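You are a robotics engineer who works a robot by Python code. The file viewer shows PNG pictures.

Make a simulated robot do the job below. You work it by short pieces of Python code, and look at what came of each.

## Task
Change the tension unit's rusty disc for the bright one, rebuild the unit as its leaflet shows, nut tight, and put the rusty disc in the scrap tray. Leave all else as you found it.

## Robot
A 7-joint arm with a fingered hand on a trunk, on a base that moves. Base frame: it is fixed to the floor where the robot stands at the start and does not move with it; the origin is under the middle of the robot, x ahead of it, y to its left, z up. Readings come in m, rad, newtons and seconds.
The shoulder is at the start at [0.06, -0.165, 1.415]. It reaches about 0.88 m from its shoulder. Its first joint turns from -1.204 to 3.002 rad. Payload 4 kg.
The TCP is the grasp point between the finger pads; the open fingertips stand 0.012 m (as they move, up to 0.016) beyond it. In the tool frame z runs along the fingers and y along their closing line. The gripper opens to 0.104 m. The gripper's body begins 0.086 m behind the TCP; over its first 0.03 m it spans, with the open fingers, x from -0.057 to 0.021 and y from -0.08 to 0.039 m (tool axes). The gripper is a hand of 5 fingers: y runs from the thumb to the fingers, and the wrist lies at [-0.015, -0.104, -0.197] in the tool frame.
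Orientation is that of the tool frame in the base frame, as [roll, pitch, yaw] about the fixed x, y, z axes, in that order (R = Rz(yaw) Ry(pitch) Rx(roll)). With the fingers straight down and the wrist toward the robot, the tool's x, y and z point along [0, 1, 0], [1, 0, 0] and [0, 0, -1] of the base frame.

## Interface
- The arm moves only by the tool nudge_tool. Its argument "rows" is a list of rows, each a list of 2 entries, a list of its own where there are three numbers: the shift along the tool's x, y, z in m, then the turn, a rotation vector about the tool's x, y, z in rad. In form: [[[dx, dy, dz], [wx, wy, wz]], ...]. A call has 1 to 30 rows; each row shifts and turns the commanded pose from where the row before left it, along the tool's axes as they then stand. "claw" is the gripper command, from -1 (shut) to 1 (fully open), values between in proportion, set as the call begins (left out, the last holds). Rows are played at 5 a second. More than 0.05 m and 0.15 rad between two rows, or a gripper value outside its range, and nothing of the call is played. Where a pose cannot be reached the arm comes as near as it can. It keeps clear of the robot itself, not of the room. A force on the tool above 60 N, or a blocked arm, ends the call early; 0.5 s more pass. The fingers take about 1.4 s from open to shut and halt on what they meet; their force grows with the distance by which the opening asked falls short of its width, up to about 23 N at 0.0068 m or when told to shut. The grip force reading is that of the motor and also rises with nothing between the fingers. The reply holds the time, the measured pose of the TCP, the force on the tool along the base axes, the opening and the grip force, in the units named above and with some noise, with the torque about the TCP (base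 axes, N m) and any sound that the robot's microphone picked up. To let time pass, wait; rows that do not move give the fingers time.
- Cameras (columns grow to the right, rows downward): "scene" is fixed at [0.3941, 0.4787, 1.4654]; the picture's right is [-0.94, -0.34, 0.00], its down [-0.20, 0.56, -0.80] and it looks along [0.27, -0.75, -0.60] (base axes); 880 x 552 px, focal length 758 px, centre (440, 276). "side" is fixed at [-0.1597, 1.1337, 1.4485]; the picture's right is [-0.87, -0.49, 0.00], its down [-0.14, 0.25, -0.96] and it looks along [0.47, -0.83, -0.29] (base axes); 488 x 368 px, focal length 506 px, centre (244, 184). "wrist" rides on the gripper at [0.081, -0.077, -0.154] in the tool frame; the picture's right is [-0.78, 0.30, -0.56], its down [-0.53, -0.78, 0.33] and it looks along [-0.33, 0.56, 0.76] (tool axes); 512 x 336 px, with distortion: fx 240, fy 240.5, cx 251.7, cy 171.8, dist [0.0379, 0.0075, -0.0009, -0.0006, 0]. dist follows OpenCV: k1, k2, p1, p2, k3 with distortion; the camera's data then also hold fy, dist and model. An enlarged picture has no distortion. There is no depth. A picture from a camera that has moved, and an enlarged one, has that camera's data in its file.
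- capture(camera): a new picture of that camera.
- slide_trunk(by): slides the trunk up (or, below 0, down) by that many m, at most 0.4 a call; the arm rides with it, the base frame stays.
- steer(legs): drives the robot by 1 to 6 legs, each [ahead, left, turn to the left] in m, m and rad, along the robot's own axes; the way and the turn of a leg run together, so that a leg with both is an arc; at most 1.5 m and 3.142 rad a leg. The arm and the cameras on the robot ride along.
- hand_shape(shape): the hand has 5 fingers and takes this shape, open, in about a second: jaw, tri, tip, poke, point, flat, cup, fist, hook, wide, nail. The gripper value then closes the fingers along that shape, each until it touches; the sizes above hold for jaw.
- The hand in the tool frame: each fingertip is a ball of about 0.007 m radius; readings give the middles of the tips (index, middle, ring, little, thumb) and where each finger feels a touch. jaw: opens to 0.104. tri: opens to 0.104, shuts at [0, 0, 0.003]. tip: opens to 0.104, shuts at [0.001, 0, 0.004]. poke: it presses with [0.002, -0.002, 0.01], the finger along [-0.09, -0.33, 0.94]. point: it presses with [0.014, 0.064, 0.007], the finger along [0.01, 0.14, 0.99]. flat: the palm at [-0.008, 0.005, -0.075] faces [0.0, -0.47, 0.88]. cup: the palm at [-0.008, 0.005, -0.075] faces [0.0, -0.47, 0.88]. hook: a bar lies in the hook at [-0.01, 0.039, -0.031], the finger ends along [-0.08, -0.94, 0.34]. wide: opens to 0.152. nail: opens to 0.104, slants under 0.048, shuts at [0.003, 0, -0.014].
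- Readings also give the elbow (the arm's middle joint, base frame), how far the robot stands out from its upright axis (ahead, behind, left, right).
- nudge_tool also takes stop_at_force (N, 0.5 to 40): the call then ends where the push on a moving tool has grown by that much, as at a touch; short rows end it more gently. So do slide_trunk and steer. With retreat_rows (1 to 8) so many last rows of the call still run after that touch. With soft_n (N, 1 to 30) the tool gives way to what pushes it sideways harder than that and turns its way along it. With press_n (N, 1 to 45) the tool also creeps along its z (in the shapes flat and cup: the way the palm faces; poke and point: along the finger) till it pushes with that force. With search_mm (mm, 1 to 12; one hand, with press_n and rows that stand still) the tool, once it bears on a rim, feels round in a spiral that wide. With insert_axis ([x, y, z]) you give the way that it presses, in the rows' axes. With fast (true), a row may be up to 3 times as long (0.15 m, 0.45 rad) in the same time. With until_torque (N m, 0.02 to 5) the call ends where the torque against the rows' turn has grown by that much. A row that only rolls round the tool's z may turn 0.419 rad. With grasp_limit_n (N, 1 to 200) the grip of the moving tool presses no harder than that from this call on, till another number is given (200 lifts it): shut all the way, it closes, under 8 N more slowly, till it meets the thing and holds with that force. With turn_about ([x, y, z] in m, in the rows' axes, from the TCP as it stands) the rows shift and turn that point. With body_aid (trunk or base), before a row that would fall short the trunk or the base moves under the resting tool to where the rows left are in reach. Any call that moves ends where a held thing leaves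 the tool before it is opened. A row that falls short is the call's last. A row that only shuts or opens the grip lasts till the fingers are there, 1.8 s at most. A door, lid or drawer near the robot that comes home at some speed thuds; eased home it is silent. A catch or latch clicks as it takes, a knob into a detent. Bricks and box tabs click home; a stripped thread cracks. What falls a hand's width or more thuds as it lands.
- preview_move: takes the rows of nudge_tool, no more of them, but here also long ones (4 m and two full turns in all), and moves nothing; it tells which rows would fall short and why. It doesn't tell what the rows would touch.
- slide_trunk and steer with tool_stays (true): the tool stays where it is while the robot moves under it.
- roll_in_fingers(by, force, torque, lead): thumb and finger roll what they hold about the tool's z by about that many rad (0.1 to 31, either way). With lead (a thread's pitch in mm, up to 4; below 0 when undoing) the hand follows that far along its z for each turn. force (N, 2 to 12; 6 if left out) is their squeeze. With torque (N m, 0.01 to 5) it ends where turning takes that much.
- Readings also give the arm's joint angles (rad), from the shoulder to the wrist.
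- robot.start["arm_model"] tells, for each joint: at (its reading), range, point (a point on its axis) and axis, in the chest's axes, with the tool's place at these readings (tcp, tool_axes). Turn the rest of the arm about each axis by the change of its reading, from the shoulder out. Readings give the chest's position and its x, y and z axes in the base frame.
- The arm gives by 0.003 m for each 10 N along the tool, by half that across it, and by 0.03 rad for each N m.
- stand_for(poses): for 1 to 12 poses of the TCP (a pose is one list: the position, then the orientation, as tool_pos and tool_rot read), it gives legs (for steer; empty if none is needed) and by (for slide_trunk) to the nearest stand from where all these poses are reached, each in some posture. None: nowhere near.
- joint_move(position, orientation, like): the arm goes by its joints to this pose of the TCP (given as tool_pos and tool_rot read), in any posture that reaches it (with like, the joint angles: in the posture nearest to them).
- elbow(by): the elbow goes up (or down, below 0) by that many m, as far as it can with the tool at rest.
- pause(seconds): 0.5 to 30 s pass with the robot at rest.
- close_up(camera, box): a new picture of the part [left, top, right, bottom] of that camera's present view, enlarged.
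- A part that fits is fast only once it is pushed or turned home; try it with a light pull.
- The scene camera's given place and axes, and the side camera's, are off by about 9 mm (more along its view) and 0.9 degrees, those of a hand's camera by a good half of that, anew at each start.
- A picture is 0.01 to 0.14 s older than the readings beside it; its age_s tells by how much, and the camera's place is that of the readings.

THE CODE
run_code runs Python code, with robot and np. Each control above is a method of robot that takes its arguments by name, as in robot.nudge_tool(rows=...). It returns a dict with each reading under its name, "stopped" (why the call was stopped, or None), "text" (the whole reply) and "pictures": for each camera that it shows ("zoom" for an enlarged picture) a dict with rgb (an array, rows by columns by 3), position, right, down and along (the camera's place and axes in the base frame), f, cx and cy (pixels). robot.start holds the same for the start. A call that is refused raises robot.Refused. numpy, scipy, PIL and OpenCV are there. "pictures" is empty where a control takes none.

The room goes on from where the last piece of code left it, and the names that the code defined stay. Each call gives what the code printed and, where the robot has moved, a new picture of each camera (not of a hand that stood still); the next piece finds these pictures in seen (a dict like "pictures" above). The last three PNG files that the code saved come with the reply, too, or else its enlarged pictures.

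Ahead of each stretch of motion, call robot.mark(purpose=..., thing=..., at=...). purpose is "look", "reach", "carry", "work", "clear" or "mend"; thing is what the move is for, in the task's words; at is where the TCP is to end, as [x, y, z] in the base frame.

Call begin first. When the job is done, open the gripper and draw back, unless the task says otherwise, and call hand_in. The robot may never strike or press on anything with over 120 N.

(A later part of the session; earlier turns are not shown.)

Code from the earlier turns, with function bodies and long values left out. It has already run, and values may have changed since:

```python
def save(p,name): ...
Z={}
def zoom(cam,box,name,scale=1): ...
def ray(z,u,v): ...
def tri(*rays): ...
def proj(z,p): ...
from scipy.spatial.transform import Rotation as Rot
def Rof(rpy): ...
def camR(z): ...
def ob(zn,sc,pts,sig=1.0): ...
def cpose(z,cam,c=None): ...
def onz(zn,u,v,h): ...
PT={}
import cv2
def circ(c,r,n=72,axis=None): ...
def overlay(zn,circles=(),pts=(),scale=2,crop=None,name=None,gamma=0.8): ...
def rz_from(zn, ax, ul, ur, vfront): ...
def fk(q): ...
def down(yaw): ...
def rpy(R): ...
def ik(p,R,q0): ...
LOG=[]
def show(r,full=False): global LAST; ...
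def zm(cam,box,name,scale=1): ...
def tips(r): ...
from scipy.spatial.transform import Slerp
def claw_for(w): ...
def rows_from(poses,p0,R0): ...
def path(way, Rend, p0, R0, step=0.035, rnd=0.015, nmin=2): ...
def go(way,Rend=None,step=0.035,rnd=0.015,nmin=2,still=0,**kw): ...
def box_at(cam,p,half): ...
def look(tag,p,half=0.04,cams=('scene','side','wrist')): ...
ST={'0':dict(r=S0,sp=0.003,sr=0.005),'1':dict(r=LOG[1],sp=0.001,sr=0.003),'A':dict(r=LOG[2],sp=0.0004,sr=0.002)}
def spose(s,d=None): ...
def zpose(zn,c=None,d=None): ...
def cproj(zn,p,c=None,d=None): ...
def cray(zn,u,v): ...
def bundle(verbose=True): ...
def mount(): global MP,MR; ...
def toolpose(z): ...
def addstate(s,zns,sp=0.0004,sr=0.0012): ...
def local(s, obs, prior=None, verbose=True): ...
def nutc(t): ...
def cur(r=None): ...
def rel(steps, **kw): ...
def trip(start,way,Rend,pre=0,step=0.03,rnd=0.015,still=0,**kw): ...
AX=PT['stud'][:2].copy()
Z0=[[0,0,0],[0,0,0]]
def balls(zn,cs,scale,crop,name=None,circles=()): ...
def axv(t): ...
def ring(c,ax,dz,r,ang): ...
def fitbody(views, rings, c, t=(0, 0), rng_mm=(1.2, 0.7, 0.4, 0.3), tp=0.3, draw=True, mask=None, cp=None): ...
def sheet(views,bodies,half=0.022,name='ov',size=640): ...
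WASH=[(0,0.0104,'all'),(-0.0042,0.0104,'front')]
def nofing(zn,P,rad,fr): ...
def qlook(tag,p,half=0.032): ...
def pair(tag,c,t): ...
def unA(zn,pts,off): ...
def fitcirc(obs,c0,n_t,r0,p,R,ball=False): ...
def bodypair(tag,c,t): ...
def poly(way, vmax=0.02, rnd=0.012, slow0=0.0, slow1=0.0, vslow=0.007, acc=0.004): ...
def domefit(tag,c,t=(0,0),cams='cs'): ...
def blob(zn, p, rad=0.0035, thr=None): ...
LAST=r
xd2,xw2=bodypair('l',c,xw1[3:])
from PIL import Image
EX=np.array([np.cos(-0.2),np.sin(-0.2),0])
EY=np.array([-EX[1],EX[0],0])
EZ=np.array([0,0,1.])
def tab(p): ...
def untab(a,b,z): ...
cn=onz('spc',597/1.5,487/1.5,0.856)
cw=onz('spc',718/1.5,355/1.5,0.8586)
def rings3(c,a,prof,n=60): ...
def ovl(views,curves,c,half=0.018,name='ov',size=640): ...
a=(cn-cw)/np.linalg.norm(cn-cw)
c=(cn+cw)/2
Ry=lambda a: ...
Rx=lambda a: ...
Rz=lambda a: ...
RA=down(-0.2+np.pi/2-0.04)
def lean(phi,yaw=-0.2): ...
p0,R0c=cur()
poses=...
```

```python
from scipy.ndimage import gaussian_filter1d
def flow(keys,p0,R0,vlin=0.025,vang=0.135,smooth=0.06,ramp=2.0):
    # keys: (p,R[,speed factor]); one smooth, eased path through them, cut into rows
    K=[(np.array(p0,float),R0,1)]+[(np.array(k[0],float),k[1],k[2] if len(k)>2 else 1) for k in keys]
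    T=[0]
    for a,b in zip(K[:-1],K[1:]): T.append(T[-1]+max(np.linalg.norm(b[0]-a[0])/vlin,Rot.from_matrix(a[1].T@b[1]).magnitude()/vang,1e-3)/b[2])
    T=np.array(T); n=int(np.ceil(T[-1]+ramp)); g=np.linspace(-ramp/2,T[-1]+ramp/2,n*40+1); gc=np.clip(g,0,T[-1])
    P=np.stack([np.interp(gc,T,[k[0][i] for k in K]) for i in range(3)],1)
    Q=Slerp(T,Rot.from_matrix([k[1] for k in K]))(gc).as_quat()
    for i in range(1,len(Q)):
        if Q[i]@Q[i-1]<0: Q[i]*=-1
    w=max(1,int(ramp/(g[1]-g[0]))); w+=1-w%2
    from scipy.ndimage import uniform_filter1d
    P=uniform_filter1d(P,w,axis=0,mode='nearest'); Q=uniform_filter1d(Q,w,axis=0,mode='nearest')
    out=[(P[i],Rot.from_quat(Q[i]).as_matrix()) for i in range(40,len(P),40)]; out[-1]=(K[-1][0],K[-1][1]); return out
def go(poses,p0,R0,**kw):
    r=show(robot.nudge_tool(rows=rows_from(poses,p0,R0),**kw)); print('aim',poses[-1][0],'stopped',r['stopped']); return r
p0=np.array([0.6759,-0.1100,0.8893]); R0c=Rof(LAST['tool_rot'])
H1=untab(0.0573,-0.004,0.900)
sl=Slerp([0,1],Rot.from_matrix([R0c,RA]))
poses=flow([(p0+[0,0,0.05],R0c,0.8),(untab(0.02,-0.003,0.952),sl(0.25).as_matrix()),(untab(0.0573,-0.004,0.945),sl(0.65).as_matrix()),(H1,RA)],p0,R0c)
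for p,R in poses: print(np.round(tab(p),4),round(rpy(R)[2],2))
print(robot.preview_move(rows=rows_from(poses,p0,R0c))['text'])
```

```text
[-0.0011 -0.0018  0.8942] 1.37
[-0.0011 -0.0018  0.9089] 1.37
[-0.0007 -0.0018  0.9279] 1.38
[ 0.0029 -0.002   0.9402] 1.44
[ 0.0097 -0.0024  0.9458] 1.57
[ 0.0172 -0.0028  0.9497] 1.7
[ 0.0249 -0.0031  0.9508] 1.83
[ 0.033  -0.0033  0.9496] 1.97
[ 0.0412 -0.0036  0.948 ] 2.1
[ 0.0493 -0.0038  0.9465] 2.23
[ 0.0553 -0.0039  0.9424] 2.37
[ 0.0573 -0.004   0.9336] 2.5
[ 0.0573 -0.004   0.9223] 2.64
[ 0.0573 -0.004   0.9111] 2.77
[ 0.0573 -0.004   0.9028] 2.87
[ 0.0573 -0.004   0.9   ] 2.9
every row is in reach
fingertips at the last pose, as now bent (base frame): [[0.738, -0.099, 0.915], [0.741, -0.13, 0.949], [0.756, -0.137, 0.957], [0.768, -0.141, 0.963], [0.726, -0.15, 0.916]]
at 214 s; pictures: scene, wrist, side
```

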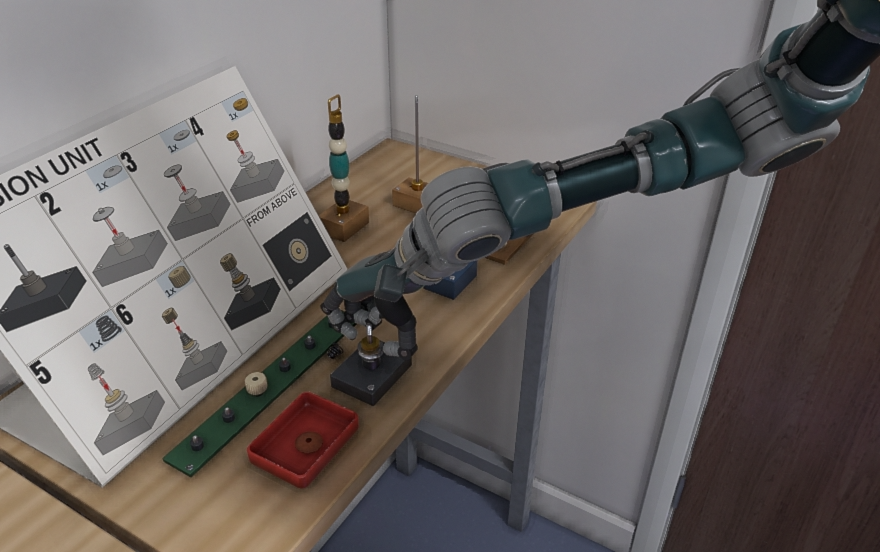

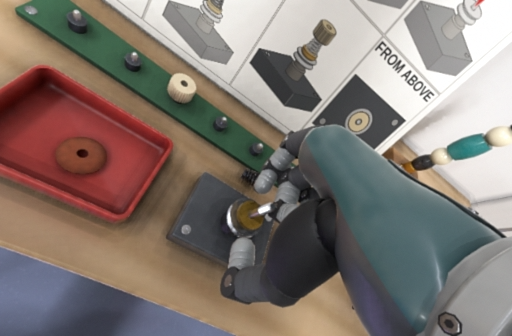

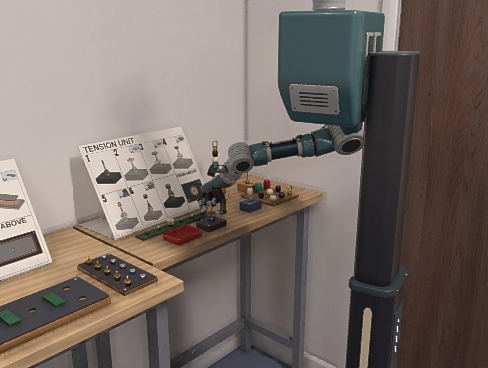

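```python
robot.mark(purpose="mend",thing="fallen spring",at=[float(x) for x in H1])
r=go(poses,p0,R0c)
if r['stopped'] is None:
    r=show(robot.hand_shape(shape='tip'))
SPC=untab(0.0573,-0.0043,0.8573)
look('q',SPC+[0,0,0.012],0.045); addstate('q',['qw'])
```

```text
time_s: 217.8
tool_pos: [0.7335, -0.1242, 0.9018]
tool_rot: [3.14, -0.004, 2.899]
force: [-0.1, -0.9, -0.7]
torque: [-0.04, 0.01, 0.02]
opening: 0.0371
grasp_force: 0.1
shape: nail
fingertips: [[0.0023, 0.0265, -0.0143], [-0.0078, -0.0037, -0.048], [-0.0251, -0.0071, -0.0557], [-0.036, -0.0082, -0.0614], [0.0005, -0.0269, -0.0155]]
joint angles: [0.682, 0.716, -0.965, 1.093, 1.693, -1.011, -1.363]
elbow: [0.4274, -0.2872, 1.2116]
joints allow a turn about the tool's z of: [4.189, -1.047]
trunk travel left (down, up): [-0.909, 0.001]
robot x, y, heading: [0.1906, 0.0865, -0.006]
stands out: [0.61, 0.24, 0.24, 0.456]
chest position: [0.1953, 0.0854, 1.4139]
chest axes: [[1.0, -0.0041, -0.0025], [0.0041, 1.0, 0.003], [0.0025, -0.0031, 1.0]]
aim [ 0.7327 -0.1237  0.9   ] stopped None
time_s: 218.7
tool_pos: [0.7334, -0.1246, 0.9018]
tool_rot: [-3.141, -0.004, 2.897]
force: [0.2, -0.7, 0.5]
torque: [0.01, -0.01, -0.01]
opening: 0.0924
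grasp_force: 0.0
shape: tip
fingertips: [[-0.0005, 0.056, 0.0027], [-0.0078, -0.0037, -0.048], [-0.0251, -0.0071, -0.0557], [-0.036, -0.0082, -0.0614], [0.0014, -0.0581, 0.0009]]
joint angles: [0.682, 0.717, -0.965, 1.094, 1.691, -1.011, -1.361]
elbow: [0.4274, -0.2872, 1.2116]
trunk travel left (down, up): [-0.909, 0.001]
robot x, y, heading: [0.1906, 0.0865, -0.006]
stands out: [0.61, 0.24, 0.24, 0.457]
chest position: [0.1952, 0.0854, 1.4139]
chest axes: [[1.0, -0.0041, -0.0025], [0.0041, 1.0, 0.003], [0.0025, -0.003, 1.0]]
qc {'f': 5486.0, 'cx': 1210.1, 'cy': -217.8} (552, 880, 3)
qs {'f': 6716.1, 'cx': 829.2, 'cy': -244.4} (368, 488, 3)
qw {'f': 783.4, 'cx': 343.4, 'cy': -3.8} (333, 512, 3)
at 219 s; pictures: scene, wrist, side, qc.png, qs.png, qw.png
```

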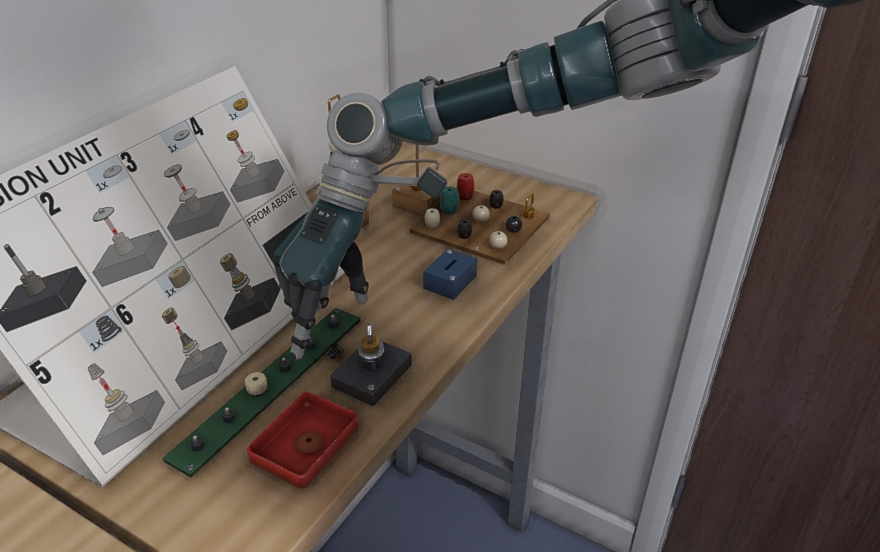

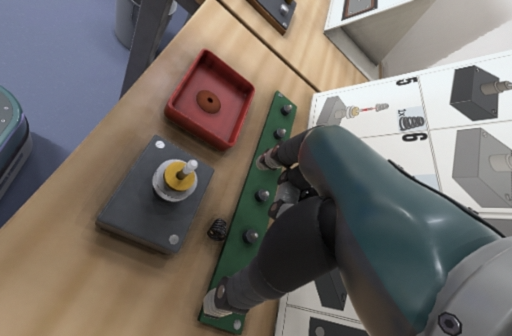

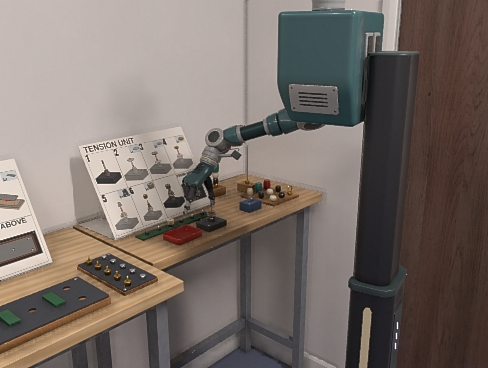

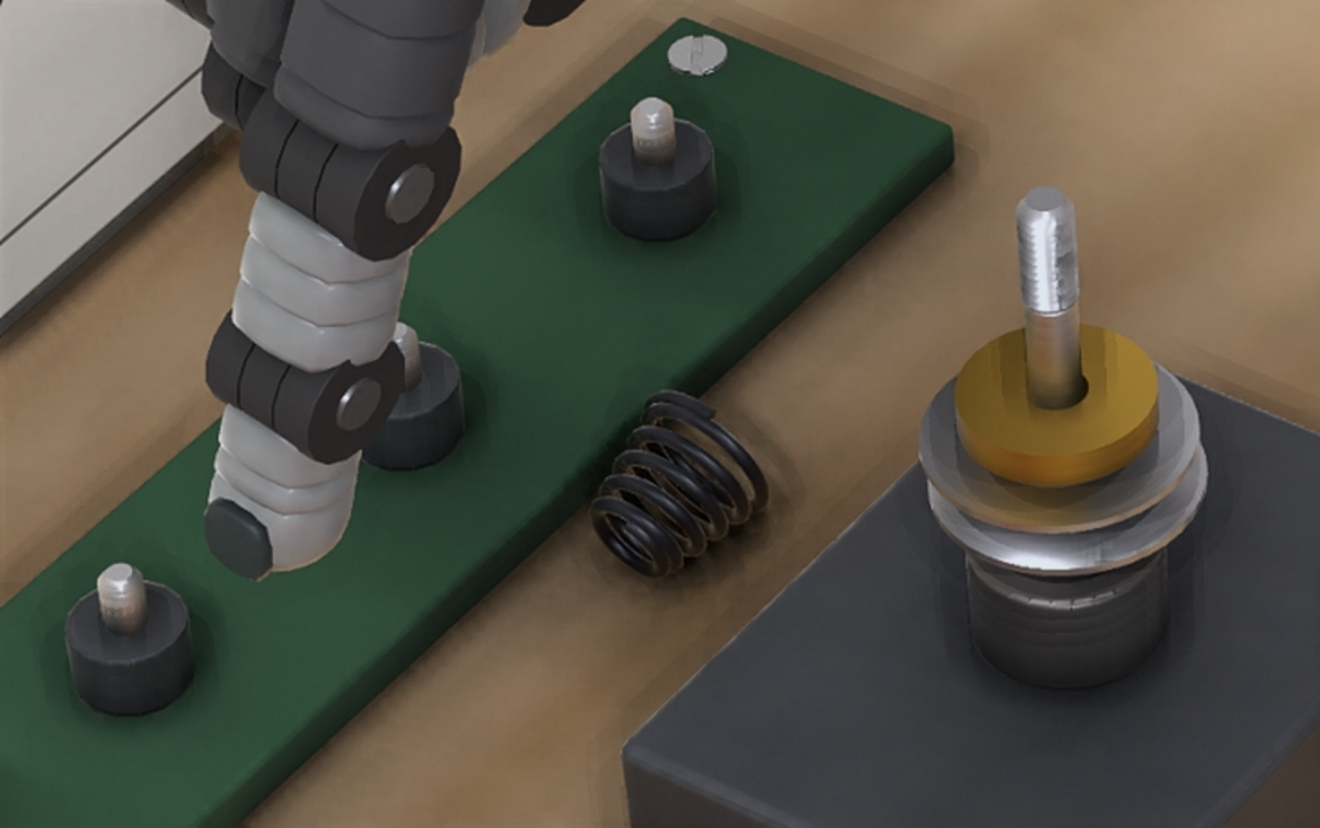

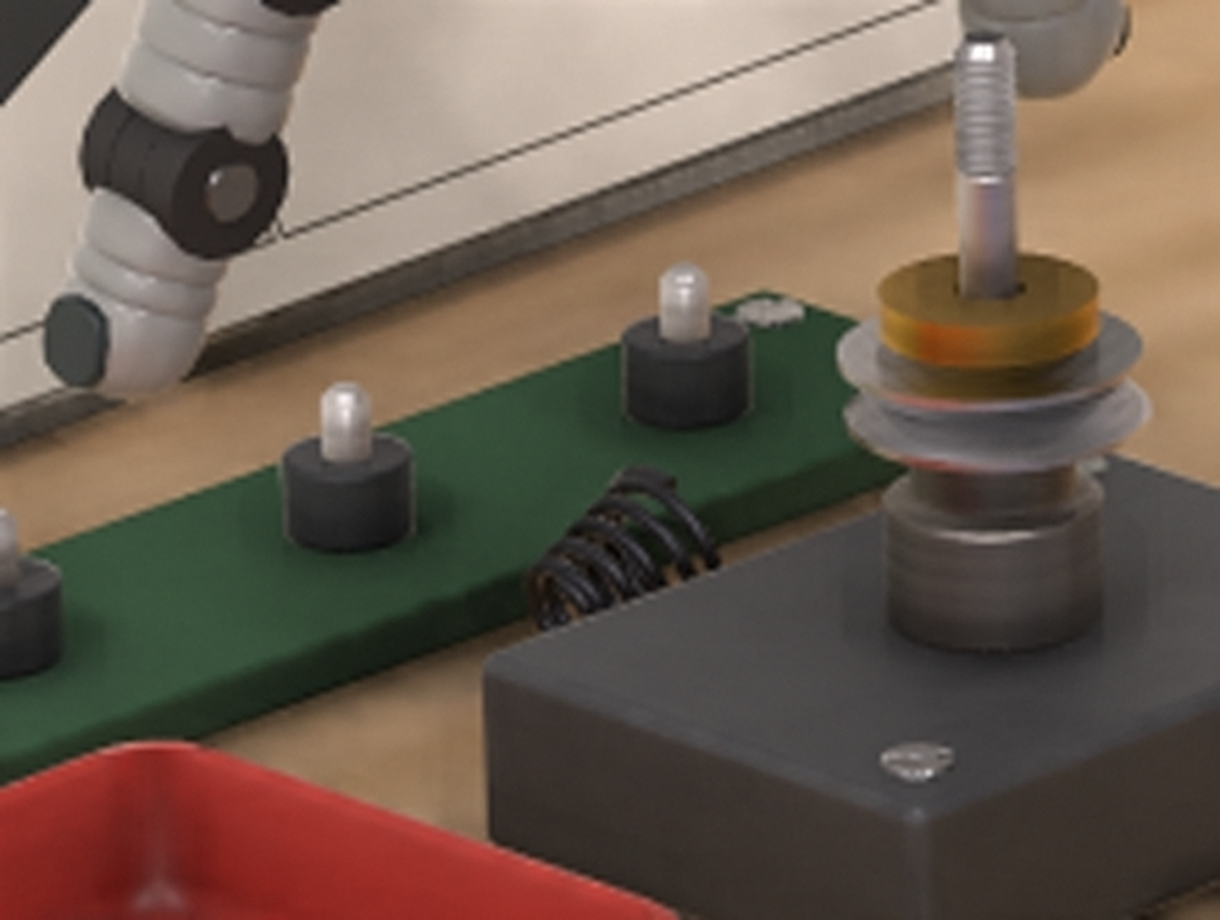

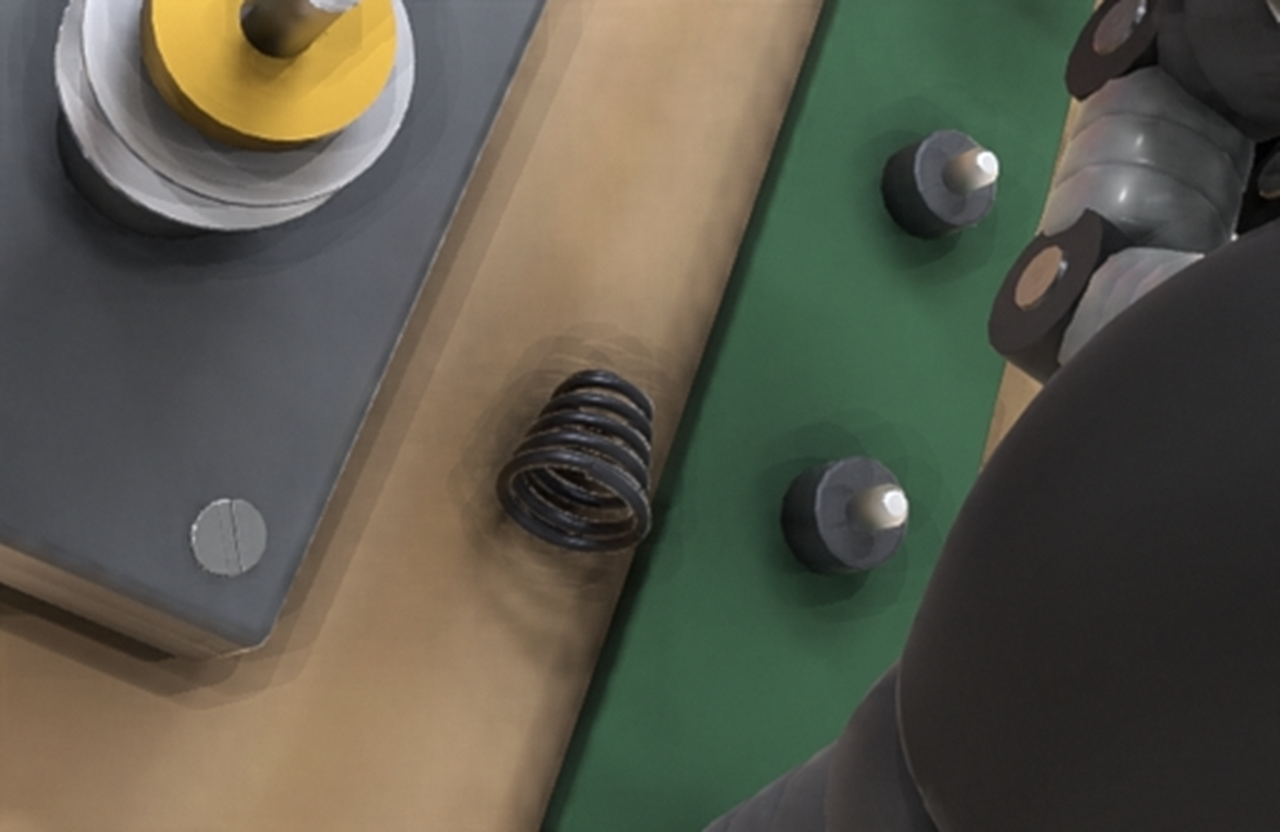

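```python
o=local('q',{'qw':(2.5,{'p5':(987,163),'p6':(895,500)}),'qc':(1.5,{'qhi':(358,405),'p6':(652,106),'p4':(119,572),'stud':(1046,199)}),'qs':(2.5,{'qhi':(233,195)})})
p,R=spose('q'); print('hand',tab(p),'reading',tab(LAST['tool_pos']))
print('wide centre',tab(onz('qw',575/2.5,499/2.5,0.8584)), tab(tri(cray('qw',575/2.5,499/2.5),cray('spc',718/1.5,355/1.5))[0]))
cw=untab(0.0575,-0.0118,0.8584); cn=untab(0.0578,0.0022,0.8559); a=(cn-cw)/np.linalg.norm(cn-cw); c=(cn+cw)/2
ovl(['spc','sps','qw'],rings3(c,a,[(-0.0071,0.0085),(0.0071,0.0058)]),c)
```

```text
hand [ 0.7323 -0.1627  0.8908] off [ 0.     -0.0381 -0.0106 -0.005   0.0017 -0.006 ] res [-1.1  3.5 -4.6 18.9 -1.   0.3 -0.6 -0.8  0.2  0.5 -0.7 -0.4  1.6 -0.3]
qhi [ 0.7375 -0.0713  0.9123] tool [ 0.0177  0.0896 -0.0223]
hand [ 0.0646 -0.0423  0.8908] reading [ 0.0582 -0.0047  0.9018]
wide centre [ 0.0595 -0.0525  0.8584] [ 0.0773 -0.0404  0.8247]
at 219 s; pictures: ov.png
```

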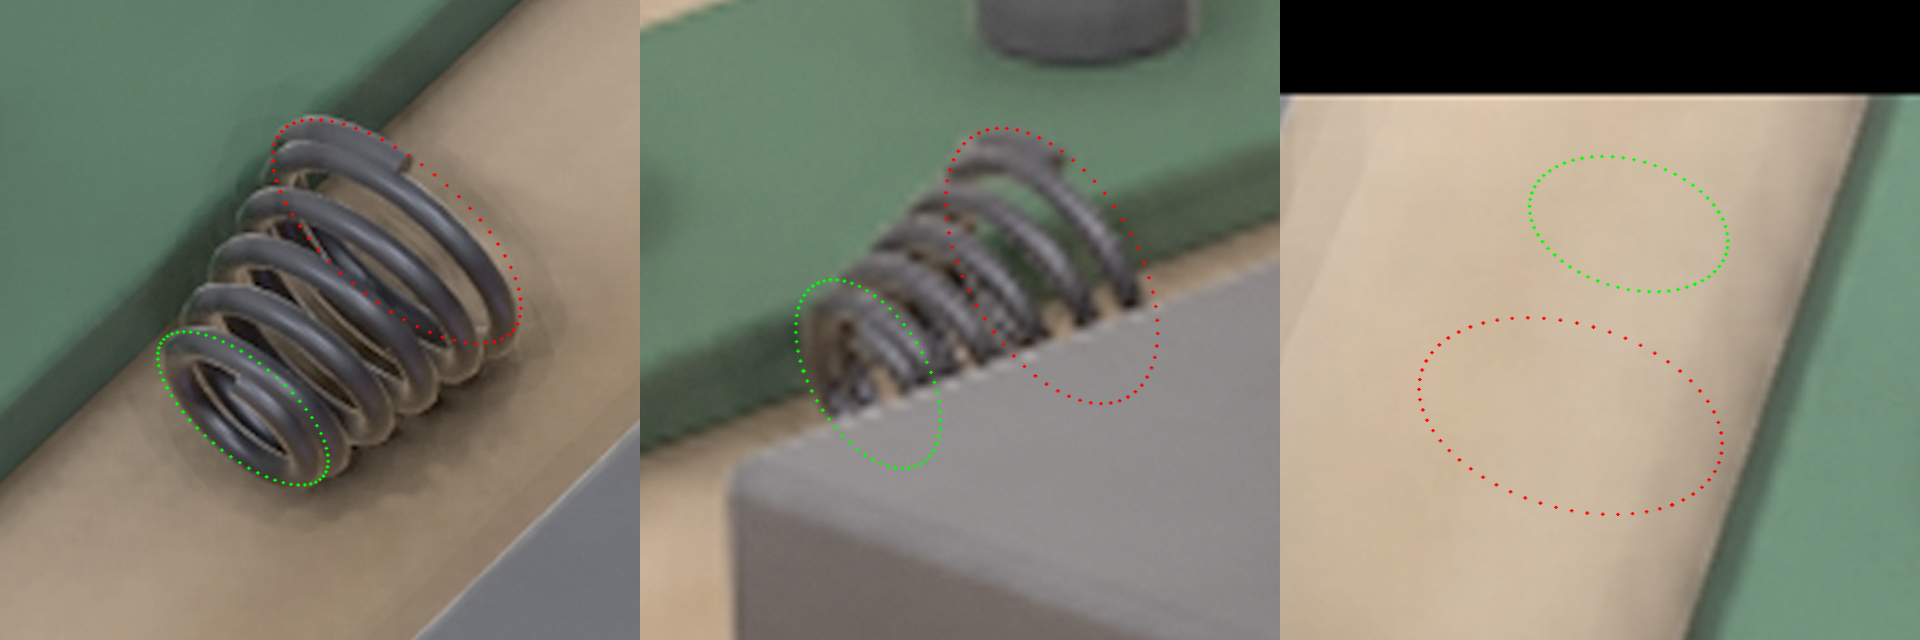

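```python
o=local('q',{'qw':(2.5,{'p4':(987,163),'p5':(895,500)}),'qc':(1.5,{'qhi':(358,405),'p6':(652,106),'p4':(119,572),'stud':(1046,199)}),'qs':(2.5,{'qhi':(233,195)})})
p,R=spose('q'); print('hand',tab(p),'reading',tab(LAST['tool_pos']))
print('wide centre',tab(onz('qw',575/2.5,499/2.5,0.8584)), tab(tri(cray('qw',575/2.5,499/2.5),cray('spc',718/1.5,355/1.5))[0]))
ovl(['spc','sps','qw'],rings3(c,a,[(-0.0071,0.0085),(0.0071,0.0058)]),c)
```

```text
hand [ 0.7332 -0.1251  0.9021] off [ 0.001  -0.0005  0.0007  0.0001 -0.0004 -0.0001] res [ 0.4 -0.5  0.3  0.7 -1.   0.3 -0.6 -0.8  0.2  0.5 -0.7 -0.4  1.6 -0.3]
qhi [ 0.7375 -0.0713  0.9123] tool [ 0.0089  0.0532 -0.0105]
hand [ 0.0581 -0.0053  0.9021] reading [ 0.0582 -0.0047  0.9018]
wide centre [ 0.0575 -0.0117  0.8584] [ 0.0575 -0.0117  0.8581]
at 219 s; pictures: ov.png
```

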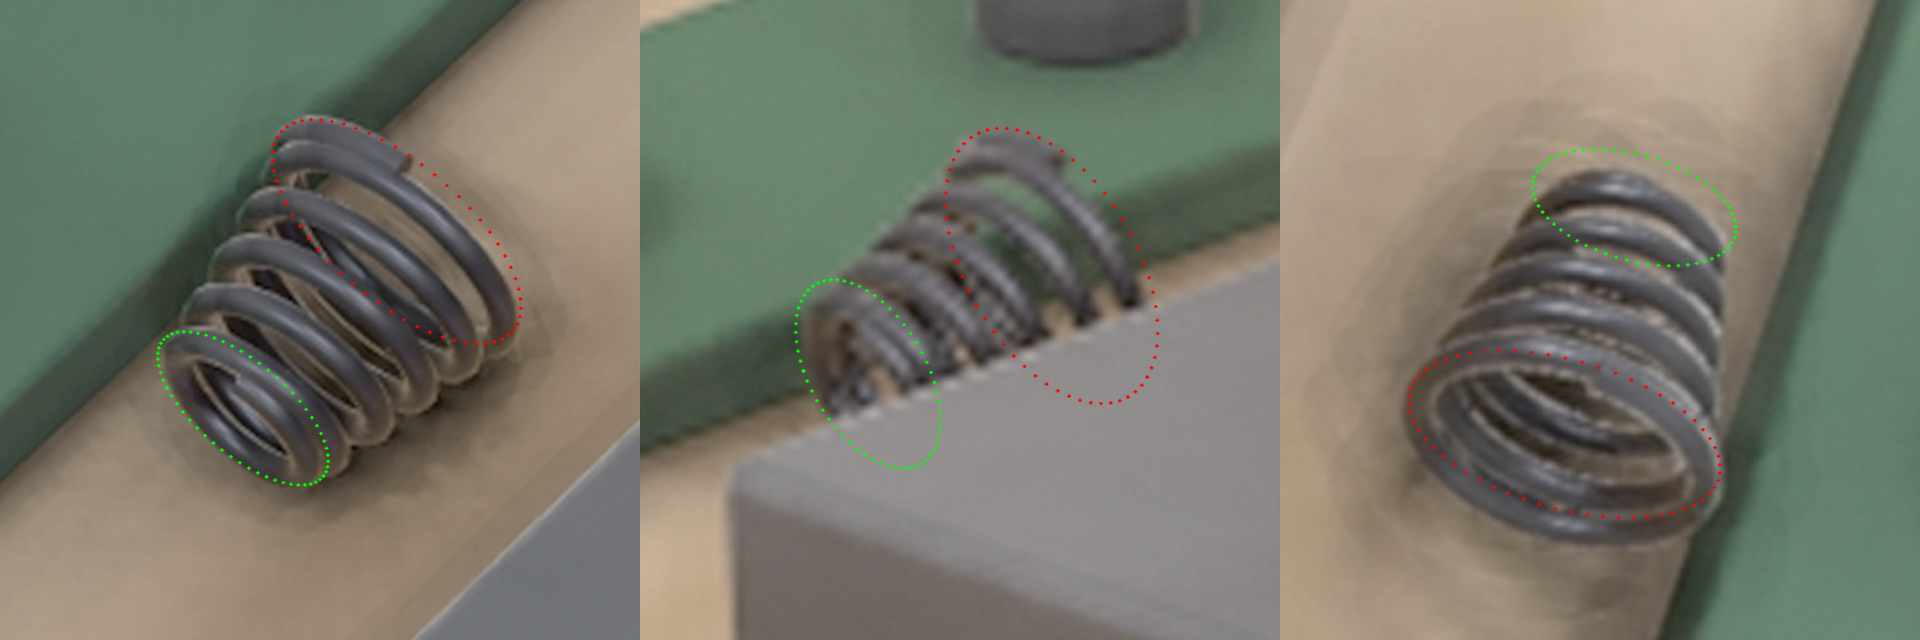

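```python
G1=untab(0.0578,-0.0045,0.8628)
robot.mark(purpose="mend",thing="fallen spring",at=[float(x) for x in G1])
d=G1-p
steps=poly([[d[0],d[1],d[2]*0.6],d],vmax=0.005,rnd=0.005)
r=rel(steps,claw=claw_for(0.026),stop_at_force=4)
look('r',SPC+[0,0,0.006],0.035); addstate('r',['rw'])
```

```text
time_s: 221.4
tool_pos: [0.7344, -0.1237, 0.8624]
tool_rot: [-3.139, -0.002, 2.897]
force: [-0.3, 1.0, 1.7]
torque: [0.03, 0.04, -0.03]
opening: 0.0248
grasp_force: 0.1
shape: tip
fingertips: [[0.0014, 0.0195, 0.0043], [-0.0078, -0.0037, -0.048], [-0.0251, -0.007, -0.0575], [-0.0352, -0.0085, -0.0637], [0.0001, -0.0199, 0.0027]]
touch: [[0.0037, 0.0203, 0.0125], -, -, -, [0.0045, -0.023, 0.0119]]
joint angles: [0.665, 0.63, -0.949, 0.932, 1.702, -0.993, -1.482]
elbow: [0.4342, -0.2632, 1.1989]
joints allow a turn about the tool's z of: [0.698, -0.698]
trunk travel left (down, up): [-0.909, 0.001]
robot x, y, heading: [0.1906, 0.0865, -0.006]
stands out: [0.611, 0.24, 0.24, 0.432]
chest position: [0.1949, 0.0858, 1.4139]
chest axes: [[1.0, -0.0041, -0.0023], [0.0041, 1.0, 0.0027], [0.0022, -0.0027, 1.0]]
stopped: None
rc {'f': 7082.6, 'cx': 1430.5, 'cy': -397.0} (552, 880, 3)
rs {'f': 8088.6, 'cx': 948.0, 'cy': -360.0} (368, 488, 3)
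rw {'f': 877.4, 'cx': 283.6, 'cy': -0.4} (333, 512, 3)
at 221 s; pictures: scene, wrist, side, rc.png, rs.png, rw.png
```

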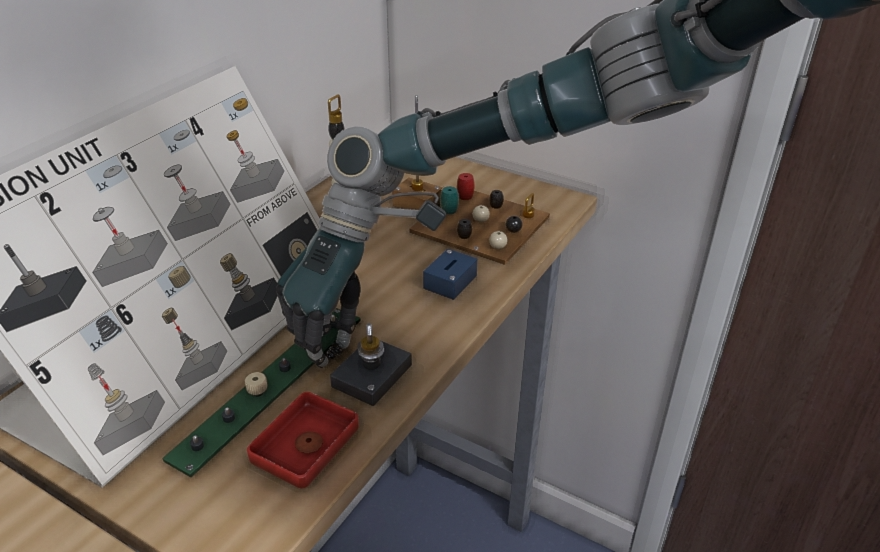

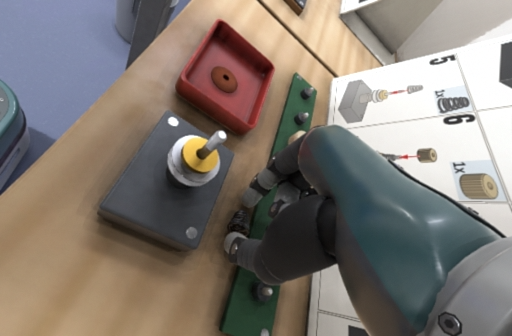

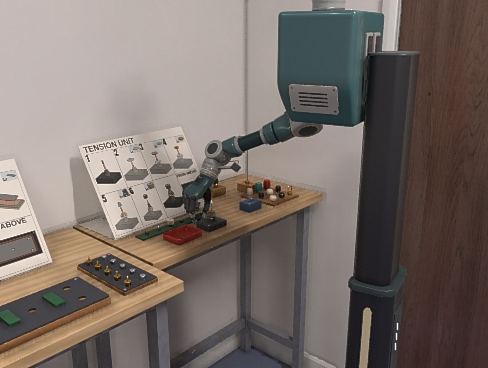

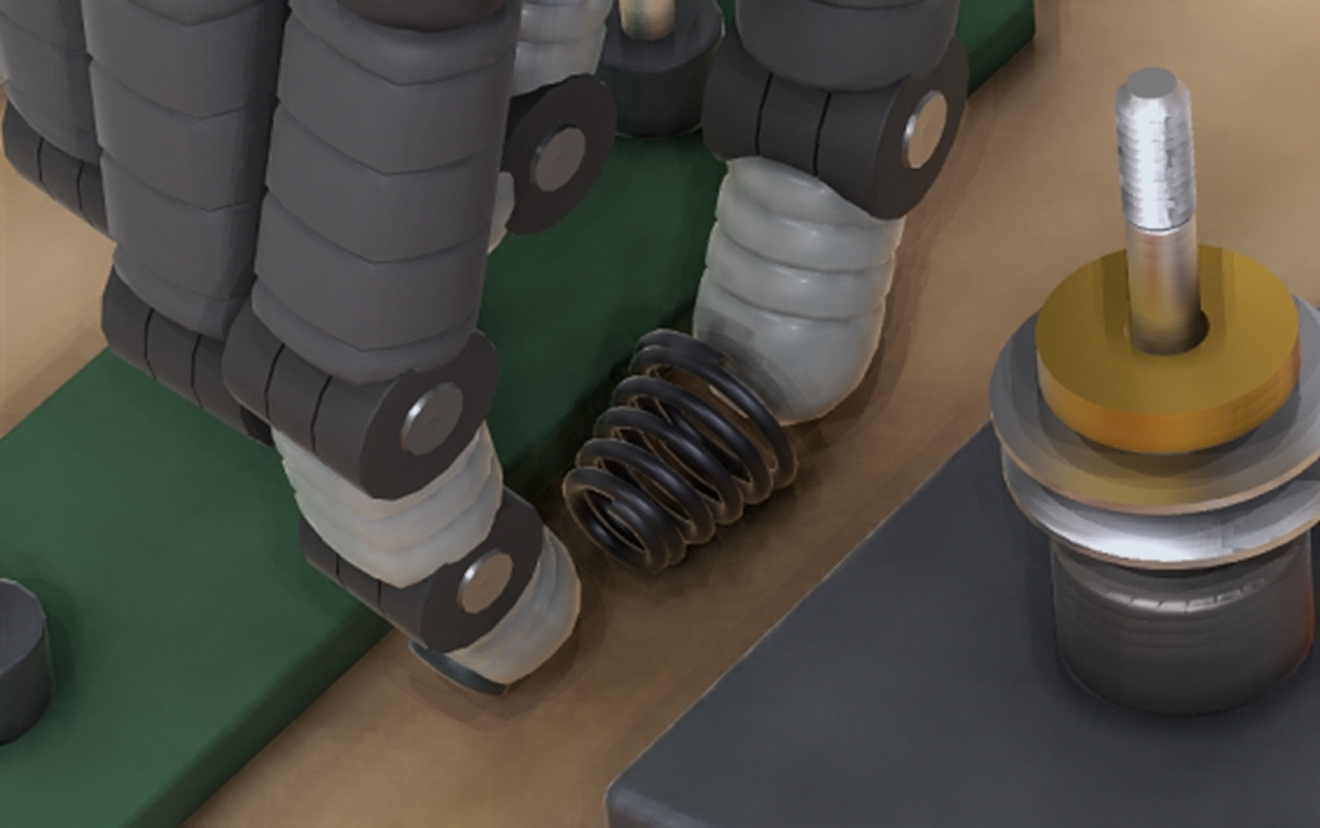

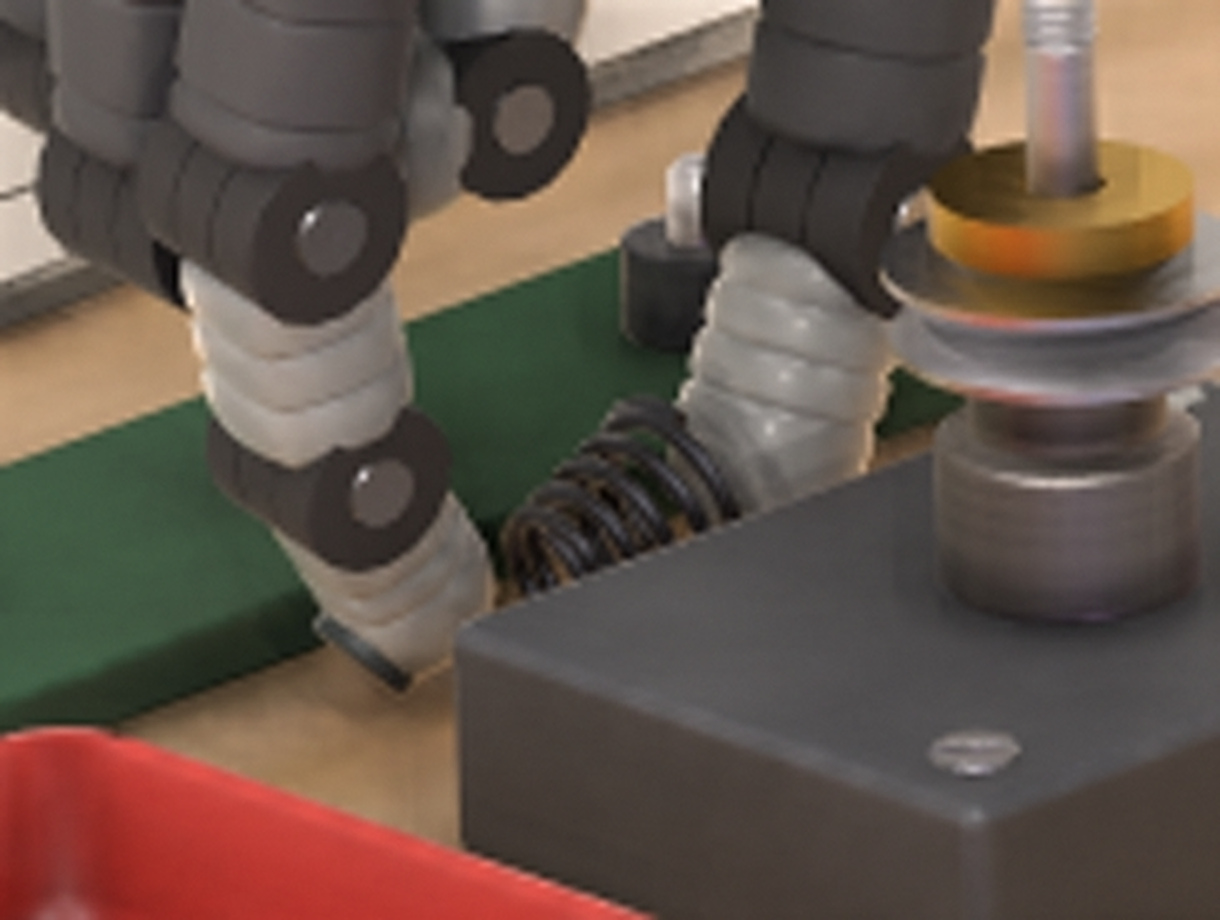

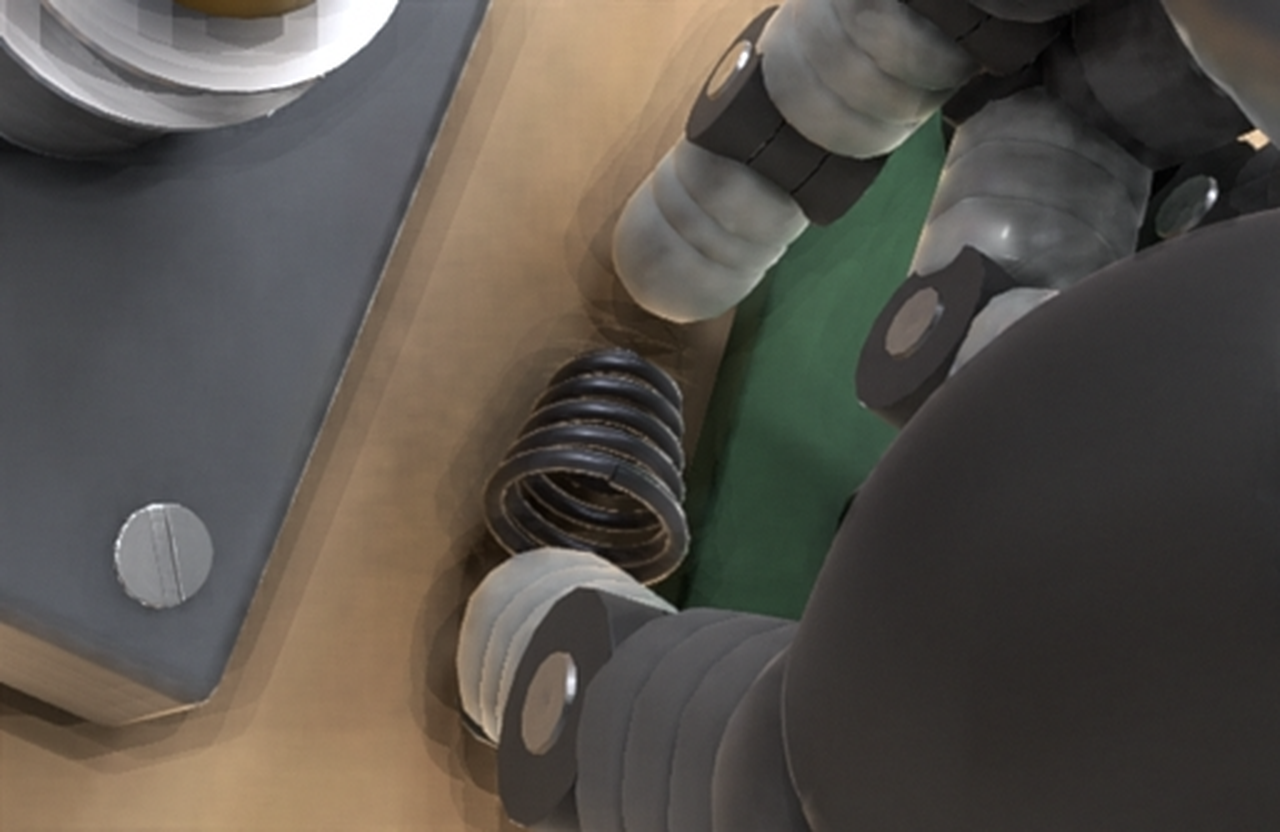

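```python
r=show(robot.nudge_tool(rows=[Z0],claw=-1,grasp_limit_n=3))
look('s',SPC+[0,0,0.004],0.03); addstate('s',['sw'])
```

```text
time_s: 222.1
tool_pos: [0.7344, -0.1246, 0.862]
tool_rot: [-3.137, -0.002, 2.897]
force: [-0.4, -1.3, 3.7]
mean force: [-0.46, -0.48, 3.04]
torque: [-0.08, 0.04, -0.01]
opening: 0.0137
grasp_force: 1.2
shape: tip
fingertips: [[-0.0003, 0.0147, 0.0042], [-0.0081, -0.0041, -0.047], [-0.0256, -0.0068, -0.0545], [-0.0362, -0.0083, -0.0617], [-0.0004, -0.0153, 0.0045]]
touch: [[0.0007, 0.0085, 0.003], -, -, -, [0.0029, -0.0172, 0.0125]]
joint angles: [0.665, 0.632, -0.949, 0.934, 1.7, -0.995, -1.478]
elbow: [0.4332, -0.2647, 1.1989]
joints allow a turn about the tool's z of: [0.698, -0.698]
trunk travel left (down, up): [-0.909, 0.001]
robot x, y, heading: [0.1906, 0.0865, -0.006]
stands out: [0.611, 0.24, 0.24, 0.433]
chest position: [0.1936, 0.086, 1.4137]
chest axes: [[1.0, -0.0043, -0.002], [0.0044, 1.0, 0.003], [0.002, -0.003, 1.0]]
sc {'f': 8272.4, 'cx': 1595.3, 'cy': -523.6} (552, 880, 3)
ss {'f': 8088.6, 'cx': 948.0, 'cy': -368.8} (368, 488, 3)
sw {'f': 1034.7, 'cx': 292.9, 'cy': -27.3} (333, 512, 3)
at 222 s; pictures: scene, wrist, side, sc.png, ss.png, sw.png
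```

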